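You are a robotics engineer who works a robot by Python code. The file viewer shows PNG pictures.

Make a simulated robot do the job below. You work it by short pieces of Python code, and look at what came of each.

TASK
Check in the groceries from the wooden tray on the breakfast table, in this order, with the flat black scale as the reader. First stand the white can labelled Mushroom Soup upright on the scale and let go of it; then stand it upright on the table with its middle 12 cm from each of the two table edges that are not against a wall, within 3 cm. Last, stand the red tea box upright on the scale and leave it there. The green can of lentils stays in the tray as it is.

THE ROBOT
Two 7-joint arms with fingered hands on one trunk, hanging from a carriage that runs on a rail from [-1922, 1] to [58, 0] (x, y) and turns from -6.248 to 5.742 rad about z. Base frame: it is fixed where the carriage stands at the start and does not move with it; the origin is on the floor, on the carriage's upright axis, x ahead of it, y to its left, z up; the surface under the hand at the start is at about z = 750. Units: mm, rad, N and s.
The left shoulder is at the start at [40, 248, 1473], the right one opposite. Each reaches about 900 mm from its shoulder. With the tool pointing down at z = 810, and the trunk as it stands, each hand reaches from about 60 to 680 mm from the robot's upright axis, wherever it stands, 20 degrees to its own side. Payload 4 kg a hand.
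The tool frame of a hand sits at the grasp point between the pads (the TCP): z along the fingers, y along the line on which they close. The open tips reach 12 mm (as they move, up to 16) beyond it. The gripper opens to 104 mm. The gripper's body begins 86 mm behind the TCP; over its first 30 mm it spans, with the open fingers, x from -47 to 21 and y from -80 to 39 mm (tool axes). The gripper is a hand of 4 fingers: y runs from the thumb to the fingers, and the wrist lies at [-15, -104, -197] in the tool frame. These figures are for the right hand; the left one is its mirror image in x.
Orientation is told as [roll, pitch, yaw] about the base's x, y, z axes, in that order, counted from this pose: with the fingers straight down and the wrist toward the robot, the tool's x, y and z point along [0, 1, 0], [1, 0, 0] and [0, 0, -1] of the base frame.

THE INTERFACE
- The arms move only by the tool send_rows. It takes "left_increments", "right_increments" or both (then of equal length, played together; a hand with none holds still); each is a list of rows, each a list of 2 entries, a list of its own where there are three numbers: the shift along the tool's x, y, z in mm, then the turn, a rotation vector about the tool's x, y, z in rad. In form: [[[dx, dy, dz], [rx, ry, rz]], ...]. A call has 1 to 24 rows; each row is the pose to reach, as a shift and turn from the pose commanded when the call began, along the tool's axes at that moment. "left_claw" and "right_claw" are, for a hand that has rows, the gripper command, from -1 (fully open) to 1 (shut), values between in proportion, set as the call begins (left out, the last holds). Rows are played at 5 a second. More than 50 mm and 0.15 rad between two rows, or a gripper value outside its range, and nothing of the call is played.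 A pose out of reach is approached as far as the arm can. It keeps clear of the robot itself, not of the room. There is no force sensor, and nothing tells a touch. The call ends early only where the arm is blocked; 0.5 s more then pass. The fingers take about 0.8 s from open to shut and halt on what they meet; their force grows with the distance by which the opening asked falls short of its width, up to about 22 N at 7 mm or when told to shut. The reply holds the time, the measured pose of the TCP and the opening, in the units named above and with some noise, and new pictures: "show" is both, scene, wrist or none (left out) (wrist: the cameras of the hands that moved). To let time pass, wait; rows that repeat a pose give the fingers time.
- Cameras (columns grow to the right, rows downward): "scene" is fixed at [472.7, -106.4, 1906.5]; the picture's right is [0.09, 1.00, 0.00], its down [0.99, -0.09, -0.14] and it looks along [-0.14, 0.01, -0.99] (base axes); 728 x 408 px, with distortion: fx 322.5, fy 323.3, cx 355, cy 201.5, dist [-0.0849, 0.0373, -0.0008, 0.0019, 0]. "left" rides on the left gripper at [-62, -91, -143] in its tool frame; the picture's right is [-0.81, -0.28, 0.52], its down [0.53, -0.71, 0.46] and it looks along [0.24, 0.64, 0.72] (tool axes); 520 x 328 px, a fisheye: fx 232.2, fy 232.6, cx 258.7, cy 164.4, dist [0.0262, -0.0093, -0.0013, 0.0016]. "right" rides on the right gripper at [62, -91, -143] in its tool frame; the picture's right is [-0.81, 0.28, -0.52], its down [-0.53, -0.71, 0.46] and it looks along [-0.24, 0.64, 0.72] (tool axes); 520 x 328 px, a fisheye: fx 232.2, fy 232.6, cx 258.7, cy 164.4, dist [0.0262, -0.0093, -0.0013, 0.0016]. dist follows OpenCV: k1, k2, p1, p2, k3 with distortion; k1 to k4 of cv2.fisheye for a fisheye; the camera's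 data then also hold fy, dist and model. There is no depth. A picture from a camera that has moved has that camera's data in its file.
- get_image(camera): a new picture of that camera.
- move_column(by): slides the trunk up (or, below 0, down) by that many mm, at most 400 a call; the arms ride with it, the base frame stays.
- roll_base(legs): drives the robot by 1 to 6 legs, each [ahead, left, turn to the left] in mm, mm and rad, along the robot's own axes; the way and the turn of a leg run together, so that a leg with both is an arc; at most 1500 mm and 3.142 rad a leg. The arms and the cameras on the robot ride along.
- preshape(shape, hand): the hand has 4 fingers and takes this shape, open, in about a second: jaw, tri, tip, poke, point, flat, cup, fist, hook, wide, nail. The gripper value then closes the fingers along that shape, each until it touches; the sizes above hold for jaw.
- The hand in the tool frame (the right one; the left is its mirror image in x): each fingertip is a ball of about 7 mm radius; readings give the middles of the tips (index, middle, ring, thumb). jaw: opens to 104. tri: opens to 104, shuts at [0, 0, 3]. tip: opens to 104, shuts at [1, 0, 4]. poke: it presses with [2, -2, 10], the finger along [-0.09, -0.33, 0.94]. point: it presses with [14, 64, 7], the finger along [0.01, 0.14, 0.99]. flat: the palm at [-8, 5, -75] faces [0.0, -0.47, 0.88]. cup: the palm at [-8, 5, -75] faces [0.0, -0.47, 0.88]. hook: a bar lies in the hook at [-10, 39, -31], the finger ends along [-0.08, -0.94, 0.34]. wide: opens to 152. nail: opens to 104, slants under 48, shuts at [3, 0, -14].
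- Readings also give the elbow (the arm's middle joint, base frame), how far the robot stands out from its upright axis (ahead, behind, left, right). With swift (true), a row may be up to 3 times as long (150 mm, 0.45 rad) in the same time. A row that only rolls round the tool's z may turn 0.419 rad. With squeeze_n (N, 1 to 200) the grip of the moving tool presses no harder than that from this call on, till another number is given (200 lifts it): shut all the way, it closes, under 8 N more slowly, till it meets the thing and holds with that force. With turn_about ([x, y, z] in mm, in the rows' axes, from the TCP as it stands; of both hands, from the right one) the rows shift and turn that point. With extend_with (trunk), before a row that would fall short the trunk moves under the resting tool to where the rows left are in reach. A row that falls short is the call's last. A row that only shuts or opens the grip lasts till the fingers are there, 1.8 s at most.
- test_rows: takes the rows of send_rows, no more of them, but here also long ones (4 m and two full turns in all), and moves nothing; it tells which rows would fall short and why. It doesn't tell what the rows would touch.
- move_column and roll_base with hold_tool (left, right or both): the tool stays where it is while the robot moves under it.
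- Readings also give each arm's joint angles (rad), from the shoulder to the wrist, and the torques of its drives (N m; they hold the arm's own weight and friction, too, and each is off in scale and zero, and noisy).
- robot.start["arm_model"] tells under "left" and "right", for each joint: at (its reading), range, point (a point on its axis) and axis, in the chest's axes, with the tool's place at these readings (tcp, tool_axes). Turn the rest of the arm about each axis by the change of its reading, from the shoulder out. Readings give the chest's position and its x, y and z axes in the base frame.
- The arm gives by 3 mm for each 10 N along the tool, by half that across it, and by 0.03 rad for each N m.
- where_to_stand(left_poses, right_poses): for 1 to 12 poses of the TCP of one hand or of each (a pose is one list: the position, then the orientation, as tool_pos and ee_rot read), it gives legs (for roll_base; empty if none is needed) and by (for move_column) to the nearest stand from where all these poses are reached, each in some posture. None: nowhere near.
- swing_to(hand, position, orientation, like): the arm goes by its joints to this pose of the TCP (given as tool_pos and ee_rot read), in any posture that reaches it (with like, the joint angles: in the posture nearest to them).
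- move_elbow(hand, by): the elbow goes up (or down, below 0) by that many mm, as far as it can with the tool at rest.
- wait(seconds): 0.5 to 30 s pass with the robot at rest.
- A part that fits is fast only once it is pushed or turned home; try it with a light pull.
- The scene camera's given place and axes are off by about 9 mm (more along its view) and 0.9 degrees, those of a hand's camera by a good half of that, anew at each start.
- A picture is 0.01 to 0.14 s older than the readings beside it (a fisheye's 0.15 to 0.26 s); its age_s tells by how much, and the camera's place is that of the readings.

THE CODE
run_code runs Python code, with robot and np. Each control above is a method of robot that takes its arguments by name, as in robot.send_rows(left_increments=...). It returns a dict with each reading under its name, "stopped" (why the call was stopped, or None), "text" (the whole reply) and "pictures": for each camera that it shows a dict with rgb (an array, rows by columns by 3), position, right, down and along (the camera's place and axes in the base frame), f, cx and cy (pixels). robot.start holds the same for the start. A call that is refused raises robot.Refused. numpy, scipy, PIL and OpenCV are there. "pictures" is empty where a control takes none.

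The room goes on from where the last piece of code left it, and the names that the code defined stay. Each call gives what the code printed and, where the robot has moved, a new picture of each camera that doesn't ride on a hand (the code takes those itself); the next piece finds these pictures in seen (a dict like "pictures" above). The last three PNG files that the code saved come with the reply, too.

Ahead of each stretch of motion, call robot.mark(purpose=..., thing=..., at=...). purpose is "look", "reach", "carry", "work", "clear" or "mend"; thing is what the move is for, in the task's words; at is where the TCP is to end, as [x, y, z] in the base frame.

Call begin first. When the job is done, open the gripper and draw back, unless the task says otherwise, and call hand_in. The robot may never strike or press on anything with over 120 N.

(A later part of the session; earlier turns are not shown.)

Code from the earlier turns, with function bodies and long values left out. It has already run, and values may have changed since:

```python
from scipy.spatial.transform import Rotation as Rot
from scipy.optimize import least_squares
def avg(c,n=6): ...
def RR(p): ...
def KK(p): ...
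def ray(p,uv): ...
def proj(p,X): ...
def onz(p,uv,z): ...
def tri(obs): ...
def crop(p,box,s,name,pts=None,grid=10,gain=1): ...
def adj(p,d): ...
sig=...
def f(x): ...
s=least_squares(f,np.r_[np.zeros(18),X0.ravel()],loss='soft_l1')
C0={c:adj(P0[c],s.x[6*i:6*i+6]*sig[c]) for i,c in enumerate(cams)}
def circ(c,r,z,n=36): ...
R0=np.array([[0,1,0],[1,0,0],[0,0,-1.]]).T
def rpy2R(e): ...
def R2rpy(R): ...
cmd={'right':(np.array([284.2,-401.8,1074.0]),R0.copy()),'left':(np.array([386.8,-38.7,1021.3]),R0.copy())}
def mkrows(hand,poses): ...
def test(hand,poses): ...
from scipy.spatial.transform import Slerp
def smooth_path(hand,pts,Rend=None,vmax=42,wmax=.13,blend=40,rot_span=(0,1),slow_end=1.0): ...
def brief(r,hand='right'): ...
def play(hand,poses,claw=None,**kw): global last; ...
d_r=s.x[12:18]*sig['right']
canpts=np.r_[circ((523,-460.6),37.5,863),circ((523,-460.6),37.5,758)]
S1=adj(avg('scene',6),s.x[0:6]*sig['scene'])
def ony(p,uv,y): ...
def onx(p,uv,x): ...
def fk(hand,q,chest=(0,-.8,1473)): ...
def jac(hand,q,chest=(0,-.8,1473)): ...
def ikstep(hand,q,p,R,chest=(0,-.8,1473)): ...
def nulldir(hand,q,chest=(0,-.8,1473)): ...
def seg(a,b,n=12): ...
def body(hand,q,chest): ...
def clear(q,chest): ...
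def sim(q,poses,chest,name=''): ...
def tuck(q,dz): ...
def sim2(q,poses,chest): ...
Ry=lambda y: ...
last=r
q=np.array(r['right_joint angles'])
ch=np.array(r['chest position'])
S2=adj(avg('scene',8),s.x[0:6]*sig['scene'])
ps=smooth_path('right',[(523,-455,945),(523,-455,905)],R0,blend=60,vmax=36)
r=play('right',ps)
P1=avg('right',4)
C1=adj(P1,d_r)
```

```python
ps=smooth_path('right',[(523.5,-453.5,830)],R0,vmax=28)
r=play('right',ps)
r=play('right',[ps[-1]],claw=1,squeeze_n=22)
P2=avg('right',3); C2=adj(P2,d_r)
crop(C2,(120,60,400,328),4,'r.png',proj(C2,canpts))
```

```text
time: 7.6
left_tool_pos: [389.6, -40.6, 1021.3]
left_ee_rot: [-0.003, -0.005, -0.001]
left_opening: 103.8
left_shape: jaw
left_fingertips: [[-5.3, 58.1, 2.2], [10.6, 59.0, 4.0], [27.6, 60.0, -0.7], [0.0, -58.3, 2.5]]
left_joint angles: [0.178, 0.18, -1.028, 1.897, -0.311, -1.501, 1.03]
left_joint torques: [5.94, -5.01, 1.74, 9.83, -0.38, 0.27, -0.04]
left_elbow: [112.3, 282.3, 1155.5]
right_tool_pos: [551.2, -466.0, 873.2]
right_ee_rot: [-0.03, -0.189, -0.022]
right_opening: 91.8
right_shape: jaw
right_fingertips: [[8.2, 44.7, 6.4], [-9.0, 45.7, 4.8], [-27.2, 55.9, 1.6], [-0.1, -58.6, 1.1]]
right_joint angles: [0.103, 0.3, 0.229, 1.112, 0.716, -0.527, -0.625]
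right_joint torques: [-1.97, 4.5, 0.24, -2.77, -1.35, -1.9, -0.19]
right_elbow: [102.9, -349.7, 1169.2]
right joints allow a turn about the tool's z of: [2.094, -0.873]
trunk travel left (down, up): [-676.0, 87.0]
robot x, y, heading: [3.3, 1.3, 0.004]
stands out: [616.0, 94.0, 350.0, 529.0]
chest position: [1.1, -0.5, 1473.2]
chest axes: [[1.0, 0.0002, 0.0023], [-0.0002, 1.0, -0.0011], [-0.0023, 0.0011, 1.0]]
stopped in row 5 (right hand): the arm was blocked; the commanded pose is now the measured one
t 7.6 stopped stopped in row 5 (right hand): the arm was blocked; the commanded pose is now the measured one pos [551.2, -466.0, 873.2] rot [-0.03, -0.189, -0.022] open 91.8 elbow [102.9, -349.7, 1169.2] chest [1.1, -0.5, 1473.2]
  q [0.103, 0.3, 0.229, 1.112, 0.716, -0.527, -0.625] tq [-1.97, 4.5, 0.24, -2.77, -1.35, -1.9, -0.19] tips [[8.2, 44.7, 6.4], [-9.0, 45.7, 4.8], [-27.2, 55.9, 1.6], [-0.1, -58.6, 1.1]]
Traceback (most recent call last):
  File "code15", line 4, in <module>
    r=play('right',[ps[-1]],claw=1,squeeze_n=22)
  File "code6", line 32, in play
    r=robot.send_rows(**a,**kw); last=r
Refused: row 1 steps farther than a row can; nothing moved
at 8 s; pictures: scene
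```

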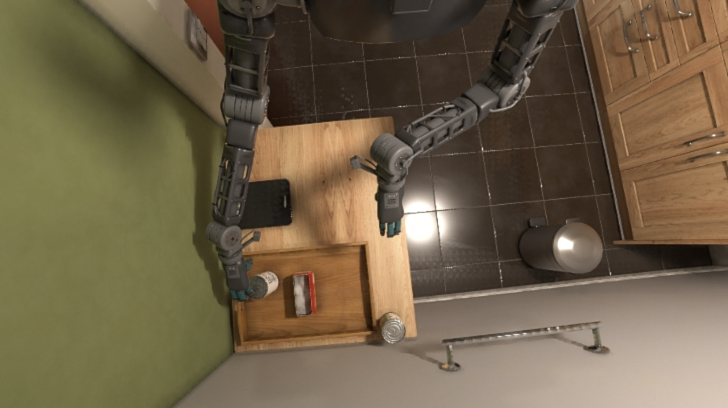

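```python
P2=avg('right',3); C2=adj(P2,d_r)
S3=adj(avg('scene',4),s.x[0:6]*sig['scene'])
L3=adj(avg('left',4),s.x[6:12]*sig['left'])
crop(C2,(0,0,520,328),2,'r.png',proj(C2,canpts),grid=20)
crop(S3,(200,210,330,340),8,'s.png',proj(S3,canpts))
crop(L3,(380,0,520,130),8,'l.png',proj(L3,canpts))
```

```text
at 9 s; pictures: r.png, s.png, l.png
```

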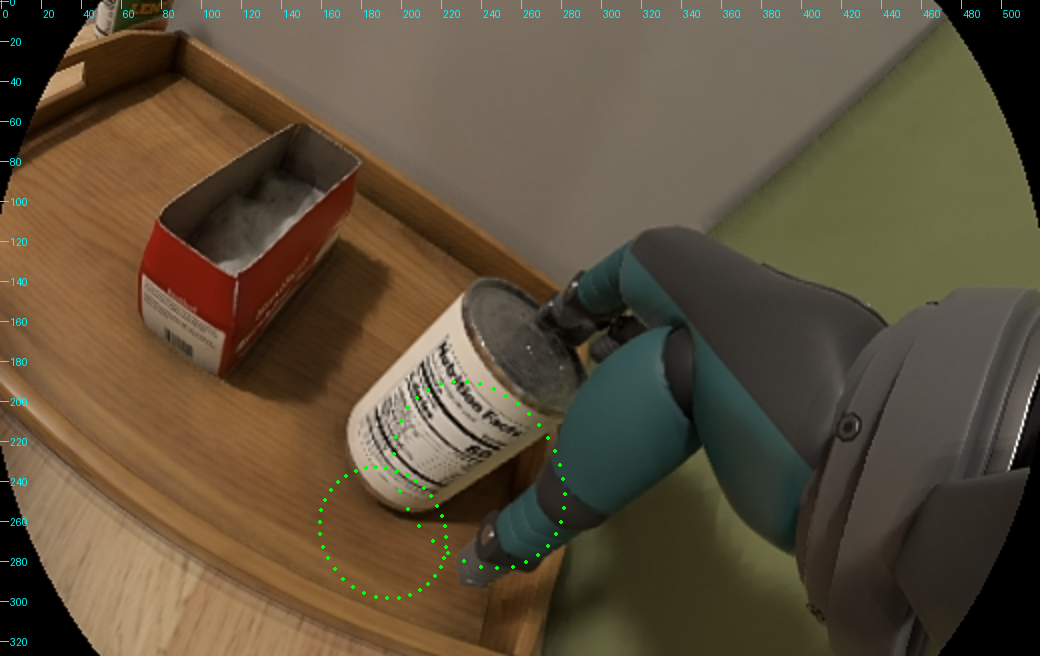

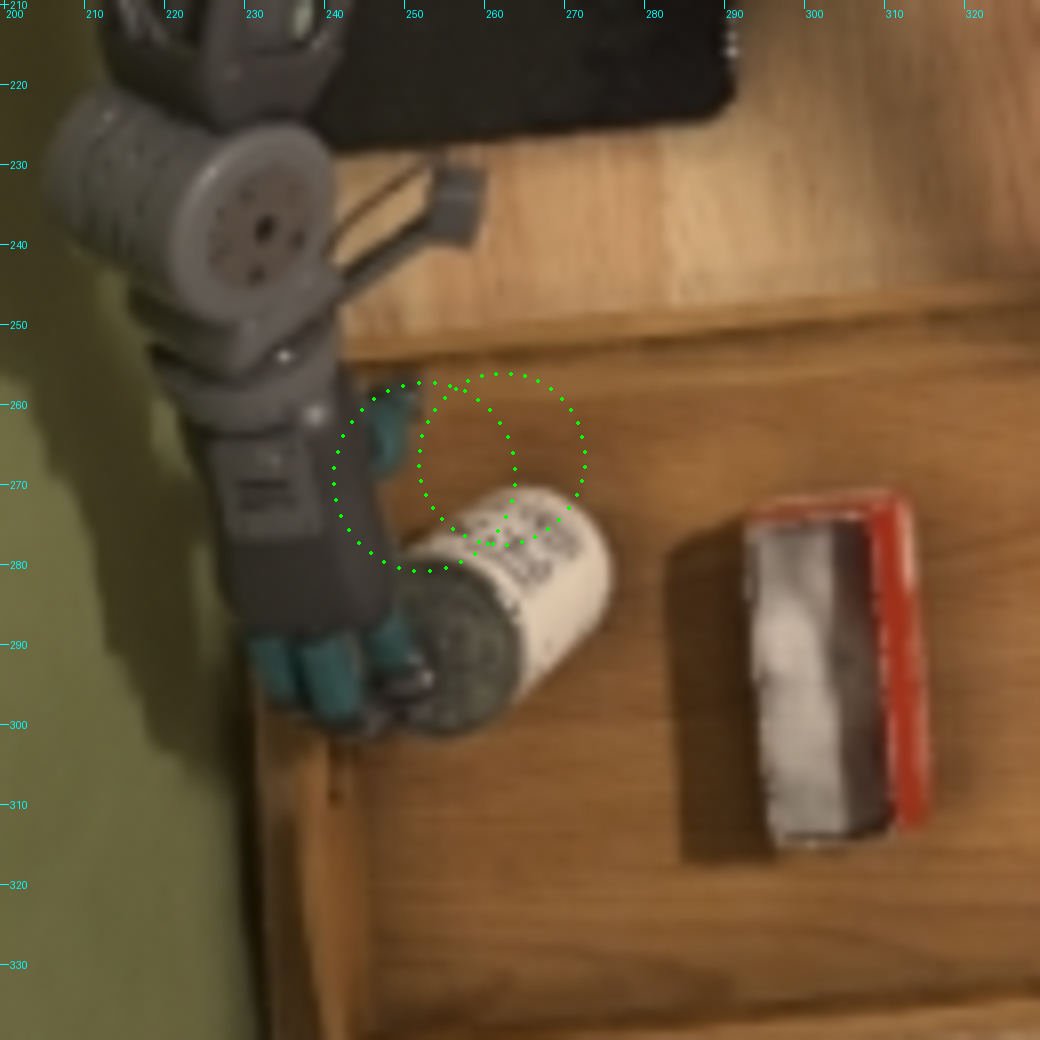

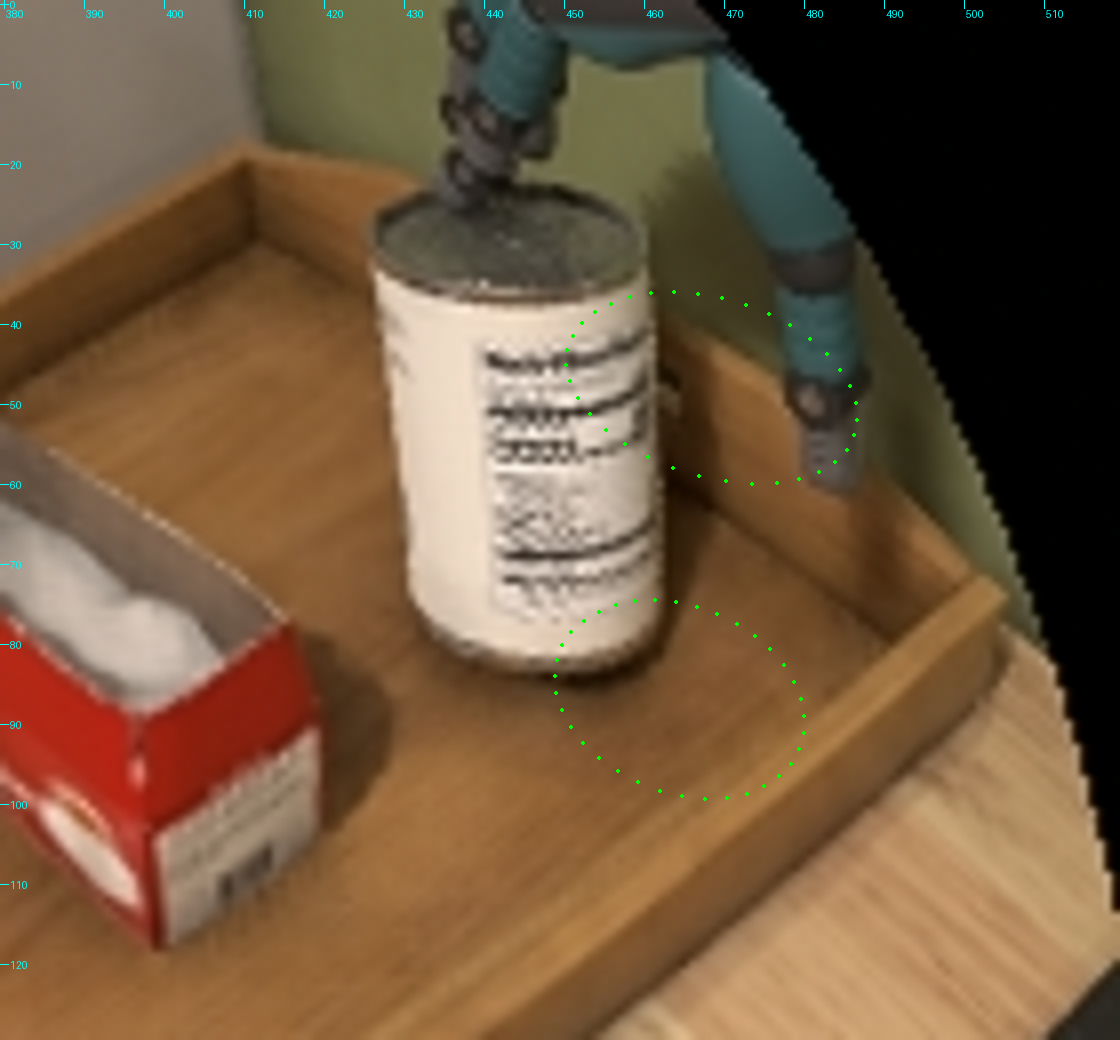

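```python
Xt,res=tri([(S3,(253.2,290.3)),(L3,(443,29.8)),(C2,(261,171))]); print('top',Xt.round(1),res)
def cyl(b,ax,r=37.5,h=105,n=36):
    ax=np.array(ax,float); ax/=np.linalg.norm(ax); u=np.cross([0,1,0],ax); u/=np.linalg.norm(u); v=np.cross(ax,u)
    a=np.linspace(0,2*np.pi,n,endpoint=False); c=r*(np.outer(np.cos(a),u)+np.outer(np.sin(a),v))
    return np.r_[b+c,b+c+ax*h]
def cylfit(obs,x0,fixed_up=False):
    # obs: (cam, 'top'/'bot', [uv...])
    def f(x):
        pts=cyl(x[:3],[0,0,1] if fixed_up else [x[3],x[4],1],n=360); r=[]
        for p,w,uvs in obs:
            c=proj(p,pts[360:] if w=='top' else pts[:360])
            r+=[np.min(np.linalg.norm(c-np.array(uv),axis=1)) for uv in uvs]
        return r
    o=least_squares(f,x0,diff_step=None,x_scale=[1,1,1,.01,.01],method='trf',jac='3-point'); return o.x,np.round(o.fun,1)
x,res=cylfit([(S3,'top',[(264.3,291),(254,301.8),(254,279)]),(S3,'bot',[(275.6,282),(266,270.3)]),
 (L3,'top',[(426.2,30),(443,37),(460.3,30),(446,22.3)]),(L3,'bot',[(447,83.7),(433,77.5),(460,79.5)]),
 (C2,'top',[(246,138.7),(231,155),(250,190),(275,205),(292,185)]),(C2,'bot',[(173,216),(185,245),(205,256)])],[572,-448,768,.2,0])
print(x.round(2),res)
cp=cyl(x[:3],[x[3],x[4],1])
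p,R=cmd['right']; print('tips',[(p+R@np.array(t)).round() for t in last['right_fingertips']])
crop(C2,(120,100,340,320),5,'r.png',proj(C2,cp))
crop(L3,(380,0,520,130),8,'l.png',proj(L3,cp))
```

```text
top [ 589.4 -460.4  869. ] [array([ 0.1, -0.1]), array([-0.1,  0.3]), array([ 1.1, -0.1])]
[ 5.6837e+02 -4.5183e+02  7.6953e+02  1.8000e-01 -8.0000e-02] [0.2 0.9 1.  0.8 0.7 0.1 0.2 0.9 0.5 1.2 1.1 0.5 1.  0.7 1.1 0.1 1.4 0.1
 0.7 1.2]
tips [array([ 597., -459.,  875.]), array([ 597., -476.,  877.]), array([ 606., -494.,  883.]), array([ 494., -465.,  861.])]
at 9 s; pictures: r.png, l.png
```

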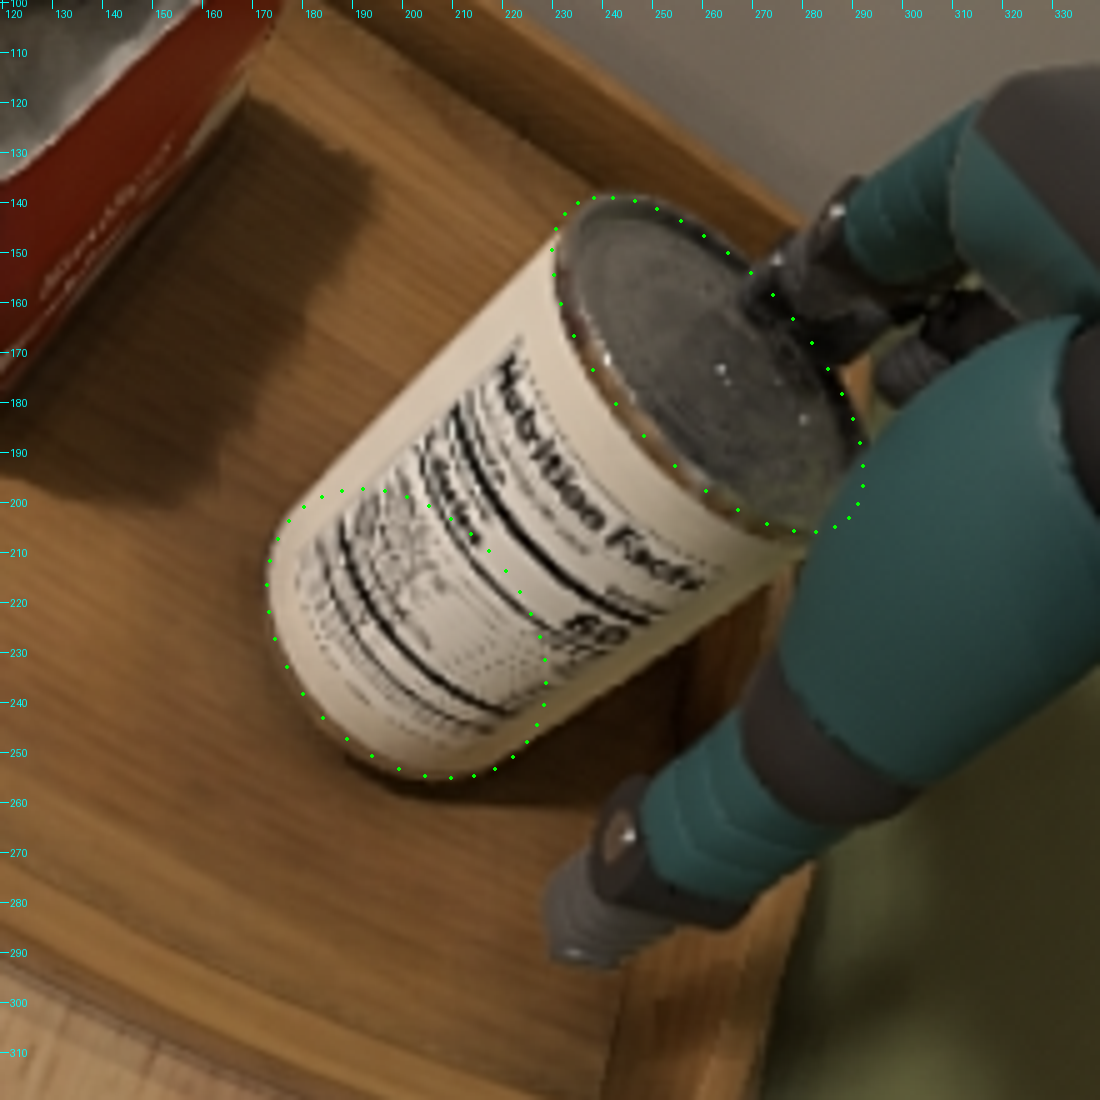

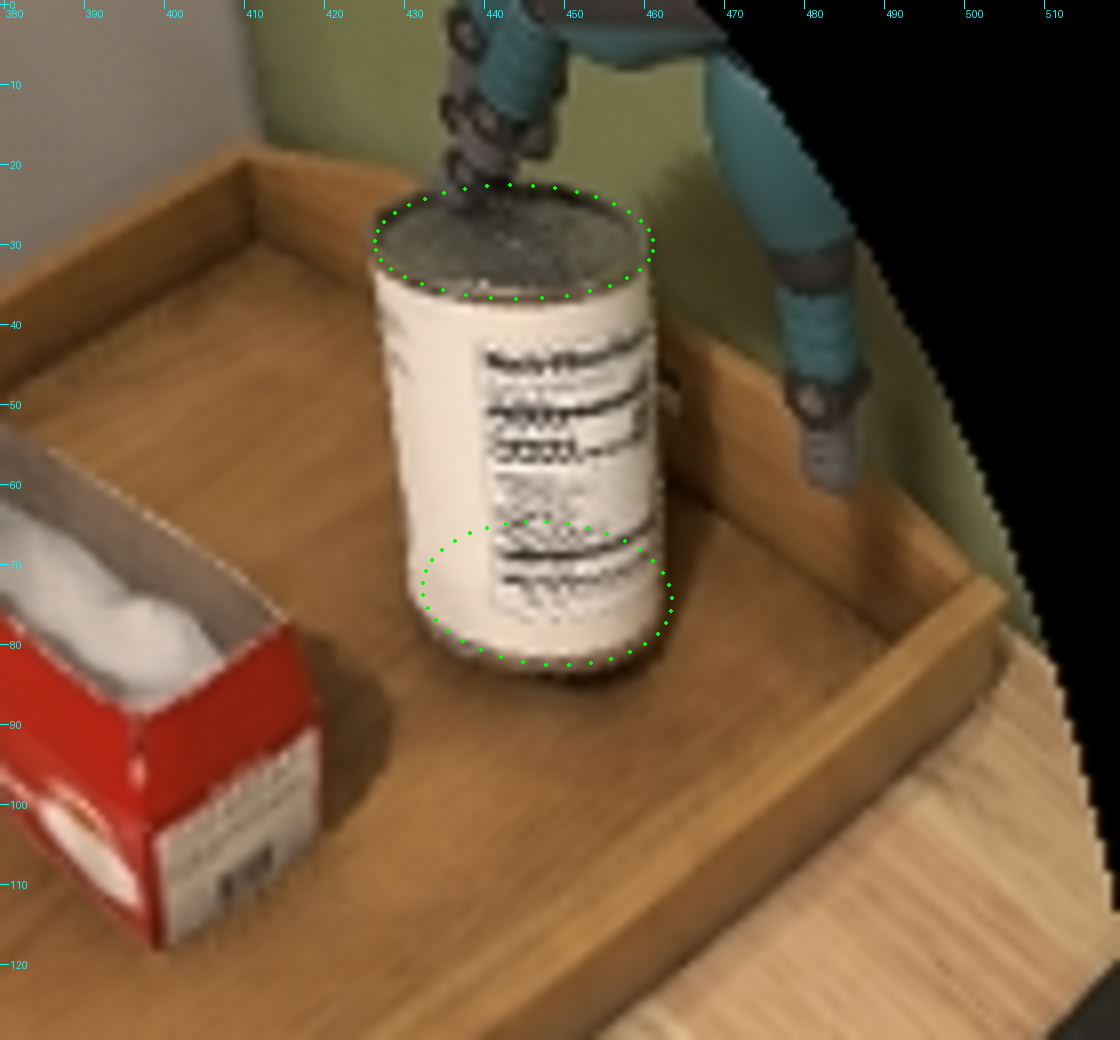

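```python
p0,Rs=cmd['right']
sl=Slerp([0,1],Rot.from_matrix([Rs,R0]))
ps=[(p0+(np.array([526,-458,877])-p0)*t,sl(t).as_matrix()) for t in [.15,.35,.55,.78,1]]
ps+=[(np.array(p,float),R0) for p in [(526,-457,885),(533,-455,898),(550,-451,907),(563,-447,909),(567,-446,909)]]
test('right',ps+[((568,-446,830),R0)])
robot.mark(purpose='mend',thing='white can labelled Mushroom Soup',at=[567,-446,909])
r=play('right',ps)
P3=avg('right',4); C3=adj(P3,d_r)
L4=adj(avg('left',4),s.x[6:12]*sig['left'])
cp=cyl(np.array([568,-452,758.]),[0,0,1])
crop(C3,(120,100,340,328),5,'r.png',proj(C3,cp))
crop(L4,(380,0,520,130),8,'l.png',proj(L4,cp))
```

```text
every row is in reach
right fingertips at the last pose, as now bent (base frame): [[616.0, -438.0, 809.0], [617.0, -454.0, 808.0], [615.0, -471.0, 811.0], [495.0, -444.0, 816.0]]
t 11.4 stopped None pos [560.9, -444.0, 894.2] rot [0.006, 0.066, 0.005] open 97.5 elbow [146.1, -355.5, 1181.8] chest [-0.3, 0.6, 1472.6]
  q [0.244, 0.316, 0.171, 1.1, 0.482, -0.862, -0.393] tq [13.35, 7.39, 2.17, 7.75, 0.31, 0.59, 0.01] tips [[6.0, 57.0, 3.3], [-10.6, 59.6, 3.9], [-27.6, 59.0, -0.6], [-0.1, -58.6, 1.1]]
at 12 s; pictures: scene, r.png, l.png
```

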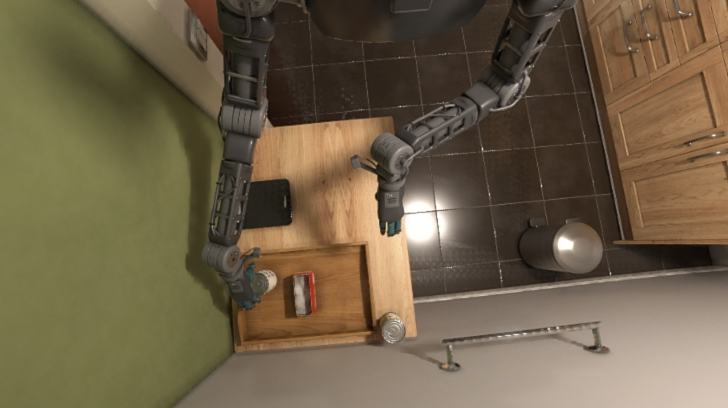

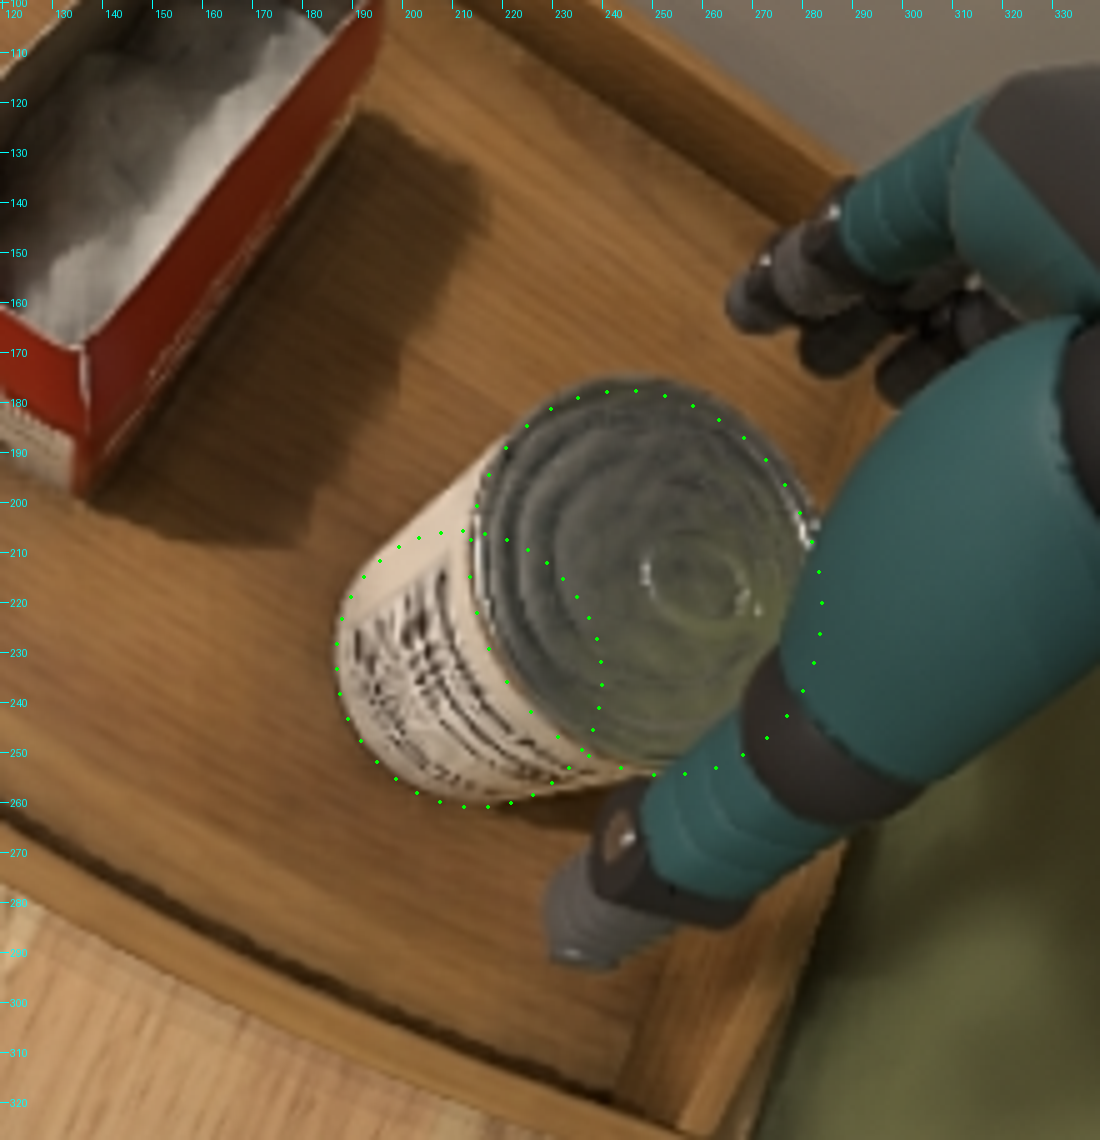

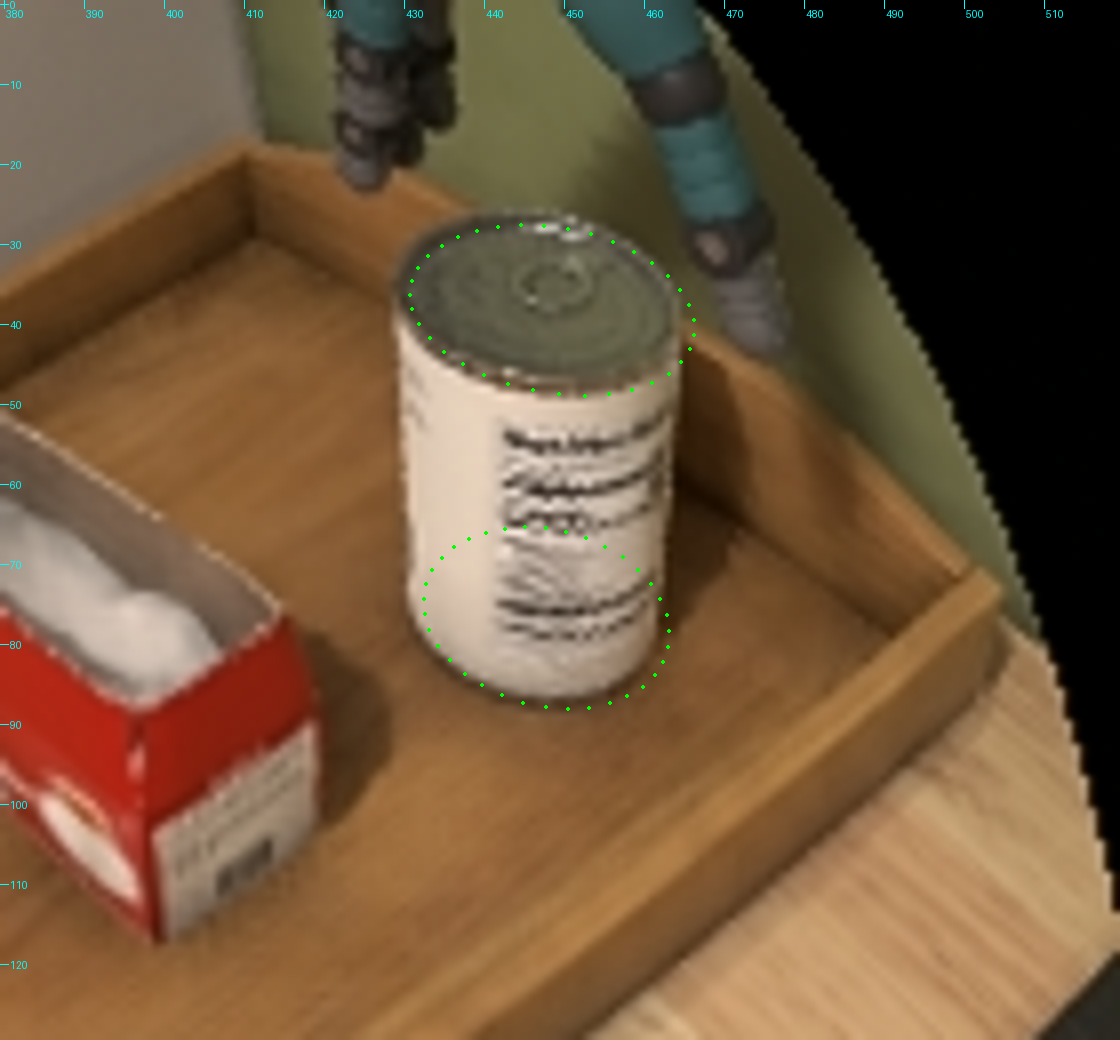

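```python
x,res=cylfit([(L4,'top',[(428.8,36),(449,48.7),(464.5,40),(446,25.7)]),(L4,'bot',[(448,86.7),(432,79),(460,81)]),
 (C3,'top',[(245,174.5),(213.5,205),(222,234),(275,191),(250,253)]),(C3,'bot',[(186.3,229),(198,254),(215,260.5)])],[571,-452,759,0,0],fixed_up=True)
print(x.round(1),res); can=x[:3].copy()
cmd['right']=(np.array(last['right_tool_pos']),rpy2R(last['right_ee_rot']))
G=np.array([can[0]-1,can[1]+6,832])
ps=smooth_path('right',[(G[0],G[1],880)],R0,vmax=10)
robot.mark(purpose='reach',thing='white can labelled Mushroom Soup',at=G.round().tolist())
r=play('right',ps,claw=-1)
C3=adj(avg('right',4),d_r); L4=adj(avg('left',4),s.x[6:12]*sig['left'])
cp=cyl(can,[0,0,1])
crop(C3,(120,100,340,328),5,'r.png',proj(C3,cp))
crop(L4,(380,0,520,130),8,'l.png',proj(L4,cp))
```

```text
[ 568.9 -449.9  761.7    0.     0. ] [0.9 1.2 0.8 0.7 0.3 1.  1.6 0.1 0.2 0.6 0.2 1.  0.2 0.4 1. ]
t 12.3 stopped None pos [567.0, -443.6, 880.0] rot [-0.003, -0.001, -0.002] open 98.6 elbow [140.9, -348.3, 1182.1] chest [-0.2, 0.6, 1472.6]
  q [0.237, 0.302, 0.176, 1.054, 0.515, -0.749, -0.44] tq [13.13, 6.77, 2.08, 7.95, 0.15, 0.62, 0.06] tips [[6.0, 57.0, 3.3], [-10.6, 59.6, 3.9], [-27.6, 59.0, -0.6], [-0.1, -58.6, 1.1]]
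at 12 s; pictures: scene, r.png, l.png
```

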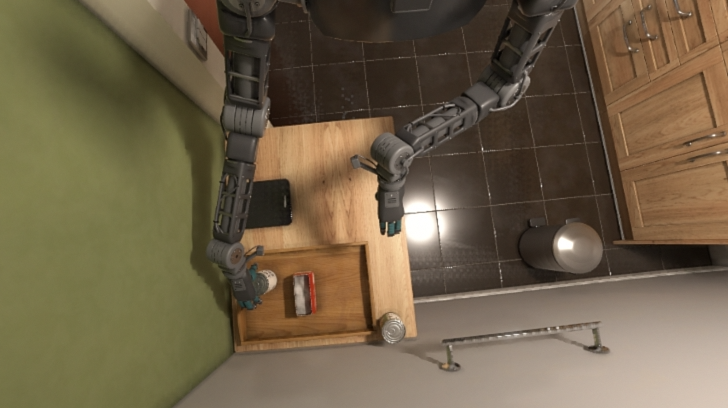

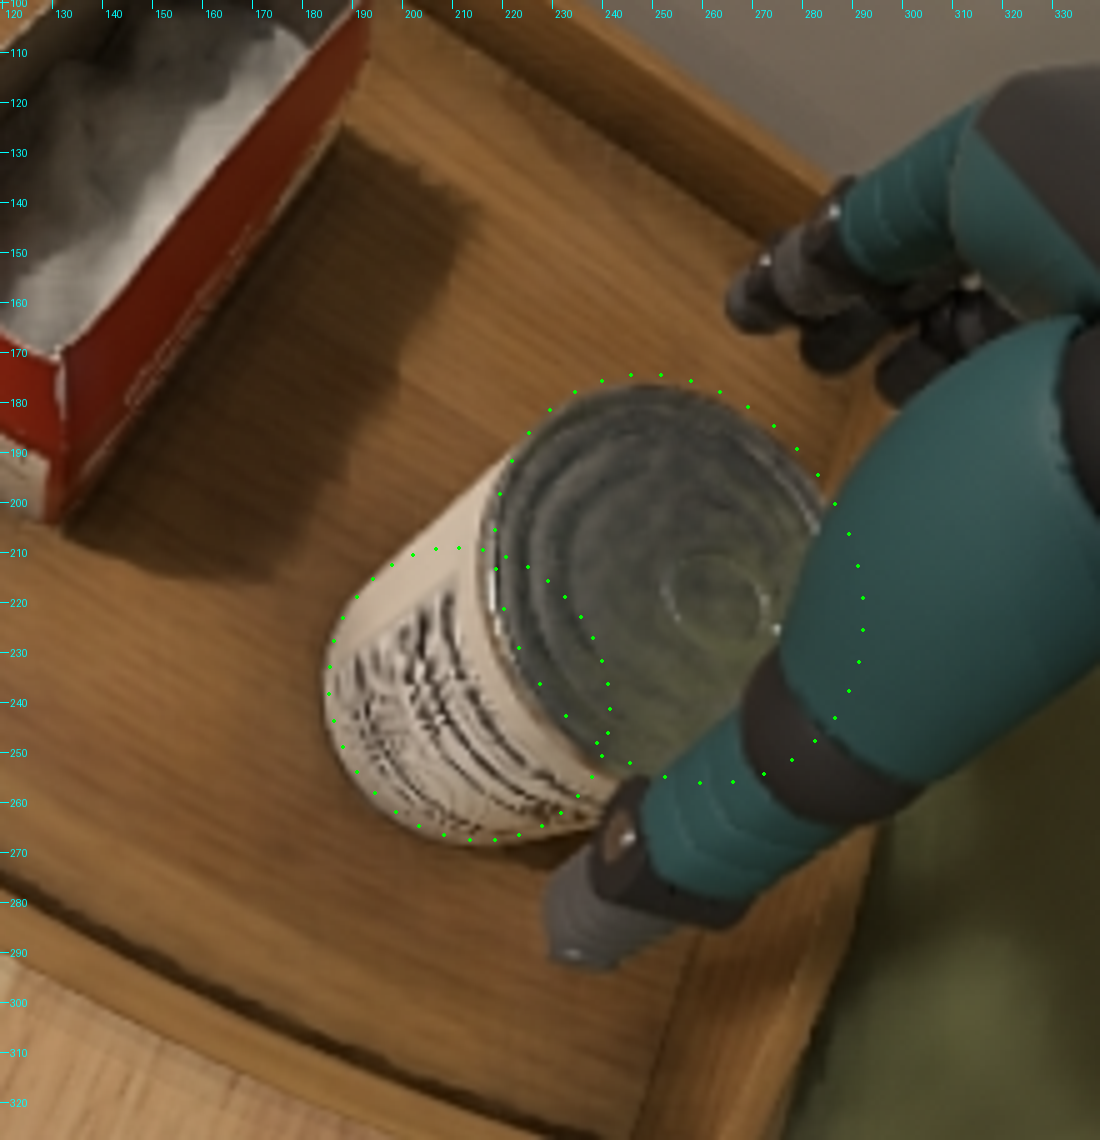

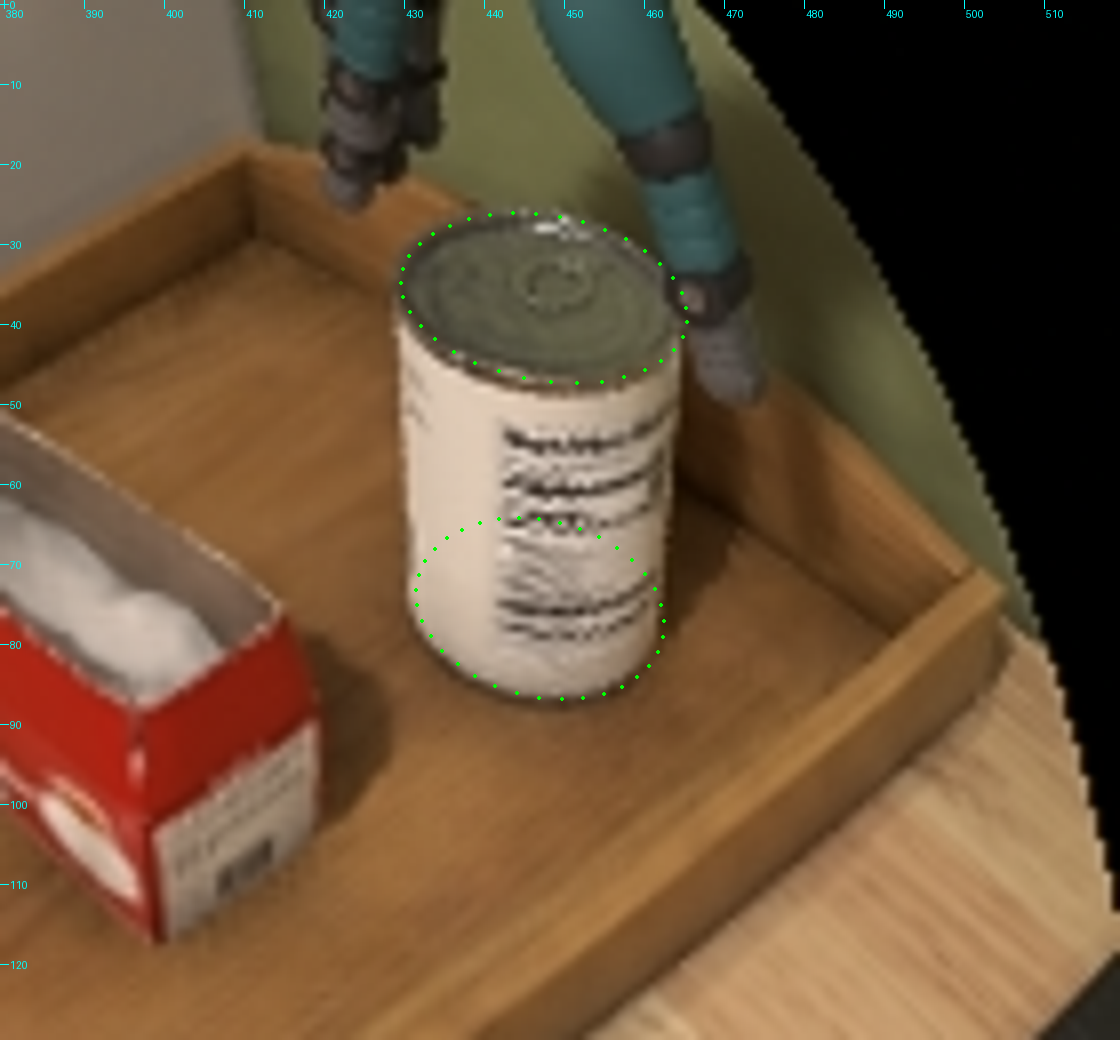

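```python
p=np.array(last['right_tool_pos']);R=rpy2R(last['right_ee_rot'])
for nm,a,b in [('thumb tip',(236,285),(470.5,45.5)),('DIP disc',(243.5,267),(466,37)),('DIP mid',(252,270),(467.5,35.5)),('PIP mid',(279,246),(463,17.5)),('index tip',(271,159.5),(422.5,23))]:
    X,res=tri([(C3,a),(L4,b)]); print(nm,(R.T@(X-p)).round(1),res)
```

```text
thumb tip [  2.3 -64.4  -4.9] [array([-1.3, -4.5]), array([1.6, 0.2])]
DIP disc [  7.6 -55.8 -20.5] [array([-0.7, -3.5]), array([1.2, 0.3])]
DIP mid [  1.7 -55.4 -21. ] [array([-0.8, -3.5]), array([1.2, 0.2])]
PIP mid [  8.6 -49.3 -57. ] [array([-0.4, -3.6]), array([1. , 0.3])]
index tip [ 1.2 62.3  7.8] [array([ 0.9, -1.9]), array([0.7, 0.8])]
at 12 s; pictures: none, as the robot has not moved
```

```python
ps=smooth_path('right',[(567.5,-444,842)],R0,vmax=13)
r=play('right',ps)
if r['stopped'] is None:
    r=play('right',[ps[-1]],claw=1,squeeze_n=22)
C4=adj(avg('right',4),d_r); L4=adj(avg('left',4),s.x[6:12]*sig['left'])
cp=cyl(can,[0,0,1],h=103)
crop(C4,(120,100,340,328),5,'r.png',proj(C4,cp))
crop(L4,(380,0,520,130),8,'l.png',proj(L4,cp))
```

```text
t 13.8 stopped None pos [565.4, -445.0, 842.3] rot [-0.003, -0.001, -0.002] open 98.6 elbow [160.0, -344.4, 1187.4] chest [-0.2, 0.6, 1472.6]
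  q [0.302, 0.298, 0.157, 0.86, 0.581, -0.63, -0.539] tq [13.2, 6.9, 1.79, 7.83, 0.14, 0.49, 0.09] tips [[6.0, 57.0, 3.3], [-10.6, 59.6, 3.9], [-27.6, 59.0, -0.6], [-0.1, -58.6, 1.1]]
t 15.1 stopped None pos [565.7, -444.8, 842.8] rot [-0.005, -0.001, -0.002] open 78.0 elbow [160.2, -347.8, 1186.9] chest [-0.2, 0.6, 1472.6]
  q [0.3, 0.297, 0.157, 0.864, 0.578, -0.63, -0.538] tq [13.45, 7.01, 1.8, 7.0, 0.24, 0.53, 0.0] tips [[5.5, 52.7, 5.5], [-11.0, 41.8, 4.1], [-27.1, 36.6, -0.3], [-0.4, -45.1, 2.9]]
at 15 s; pictures: scene, r.png, l.png
```

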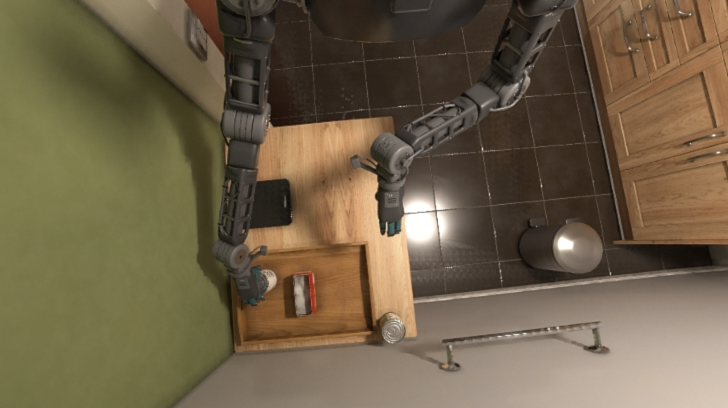

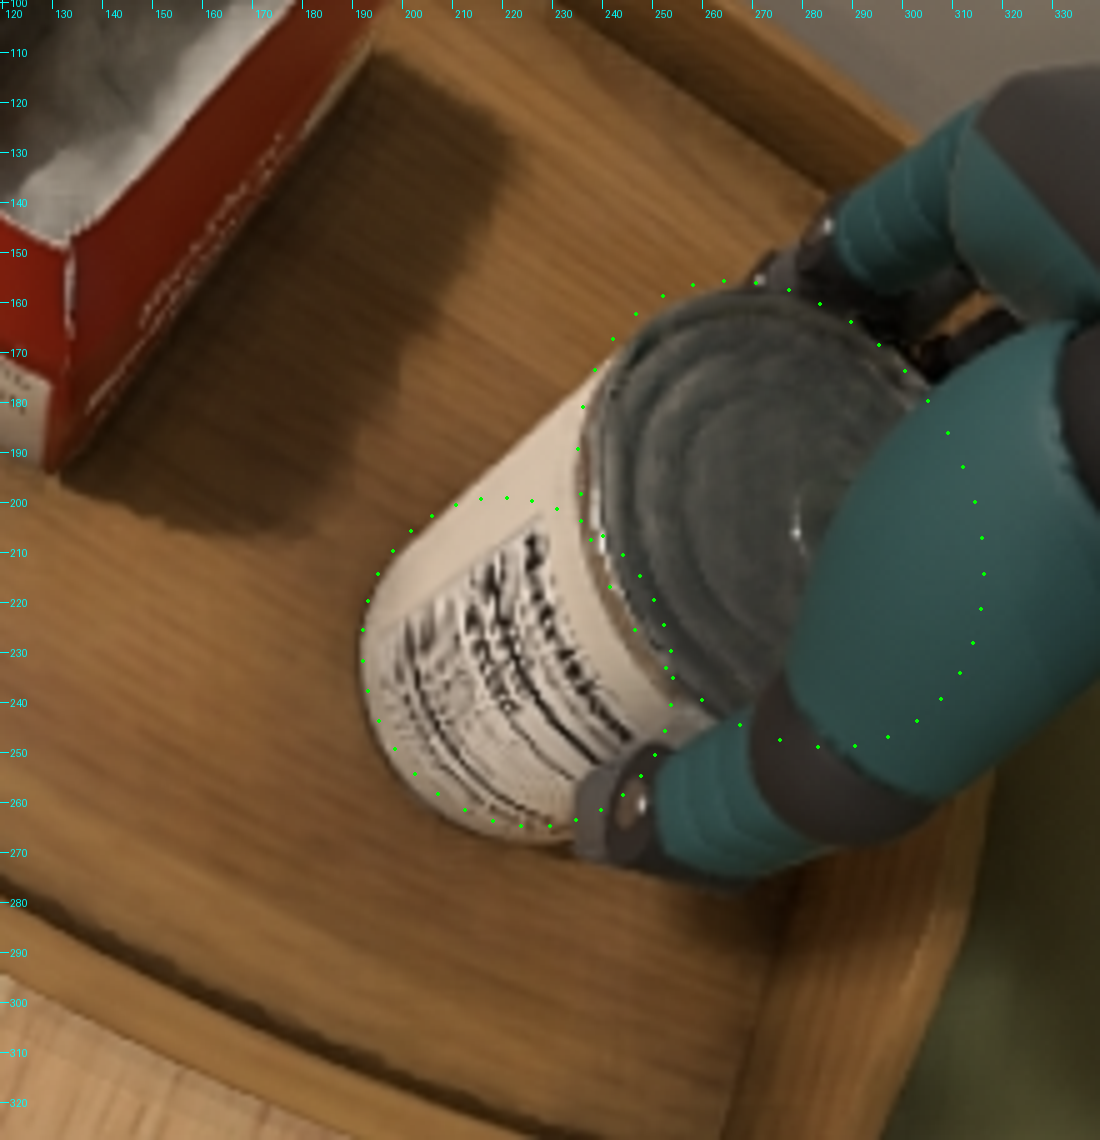

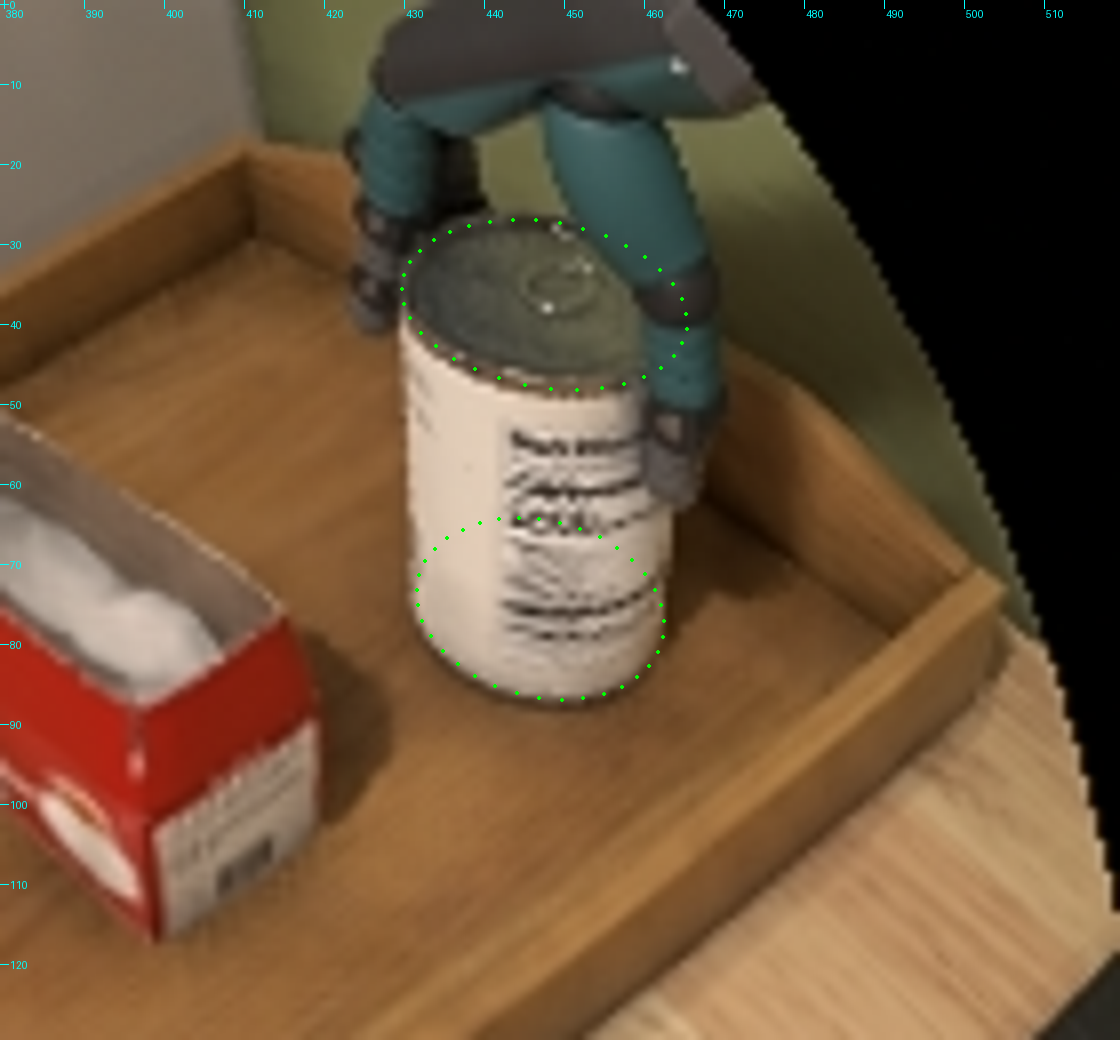

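```python
robot.mark(purpose='carry',thing='white can labelled Mushroom Soup',at=[298,-434,848])
ps=smooth_path('right',[(567.5,-444,875),(555,-443,895)],R0,vmax=20,blend=20)
r=play('right',ps)
C5=adj(avg('right',4),d_r); L5=adj(avg('left',4),s.x[6:12]*sig['left'])
off=np.array([566.,-450,761])-np.array([565.7,-444.8,842.8])
cp=cyl(np.array(r['right_tool_pos'])+off,[0,0,1],h=103)
crop(C5,(120,100,340,328),5,'r.png',proj(C5,cp))
crop(L5,(380,0,520,130),8,'l.png',proj(L5,cp))
q=np.array(r['right_joint angles']); ch=np.array(r['chest position'])
ps=smooth_path('right',[(298,-434,895),(298,-434,848)],R0)
sim(q,ps,ch,'to scale')
```

```text
t 16.6 stopped None pos [552.8, -443.9, 895.6] rot [-0.005, -0.001, -0.002] open 71.7 elbow [120.8, -350.1, 1175.1] chest [-0.4, 0.7, 1472.6]
  q [0.169, 0.311, 0.187, 1.182, 0.504, -0.806, -0.394] tq [14.79, 8.46, 2.93, 9.58, 0.52, 0.9, 0.06] tips [[5.9, 44.7, 5.6], [-11.5, 42.6, 3.9], [-27.6, 43.0, -0.2], [1.0, -40.2, 3.0]]
to scale 10 stub/wall/left [ 33.  65. 207.] limit 0.55 elbow [-106. -337. 1195.] q [-0.57  0.25  0.34  1.68  0.74 -0.62 -0.53]
at 17 s; pictures: scene, r.png, l.png
```

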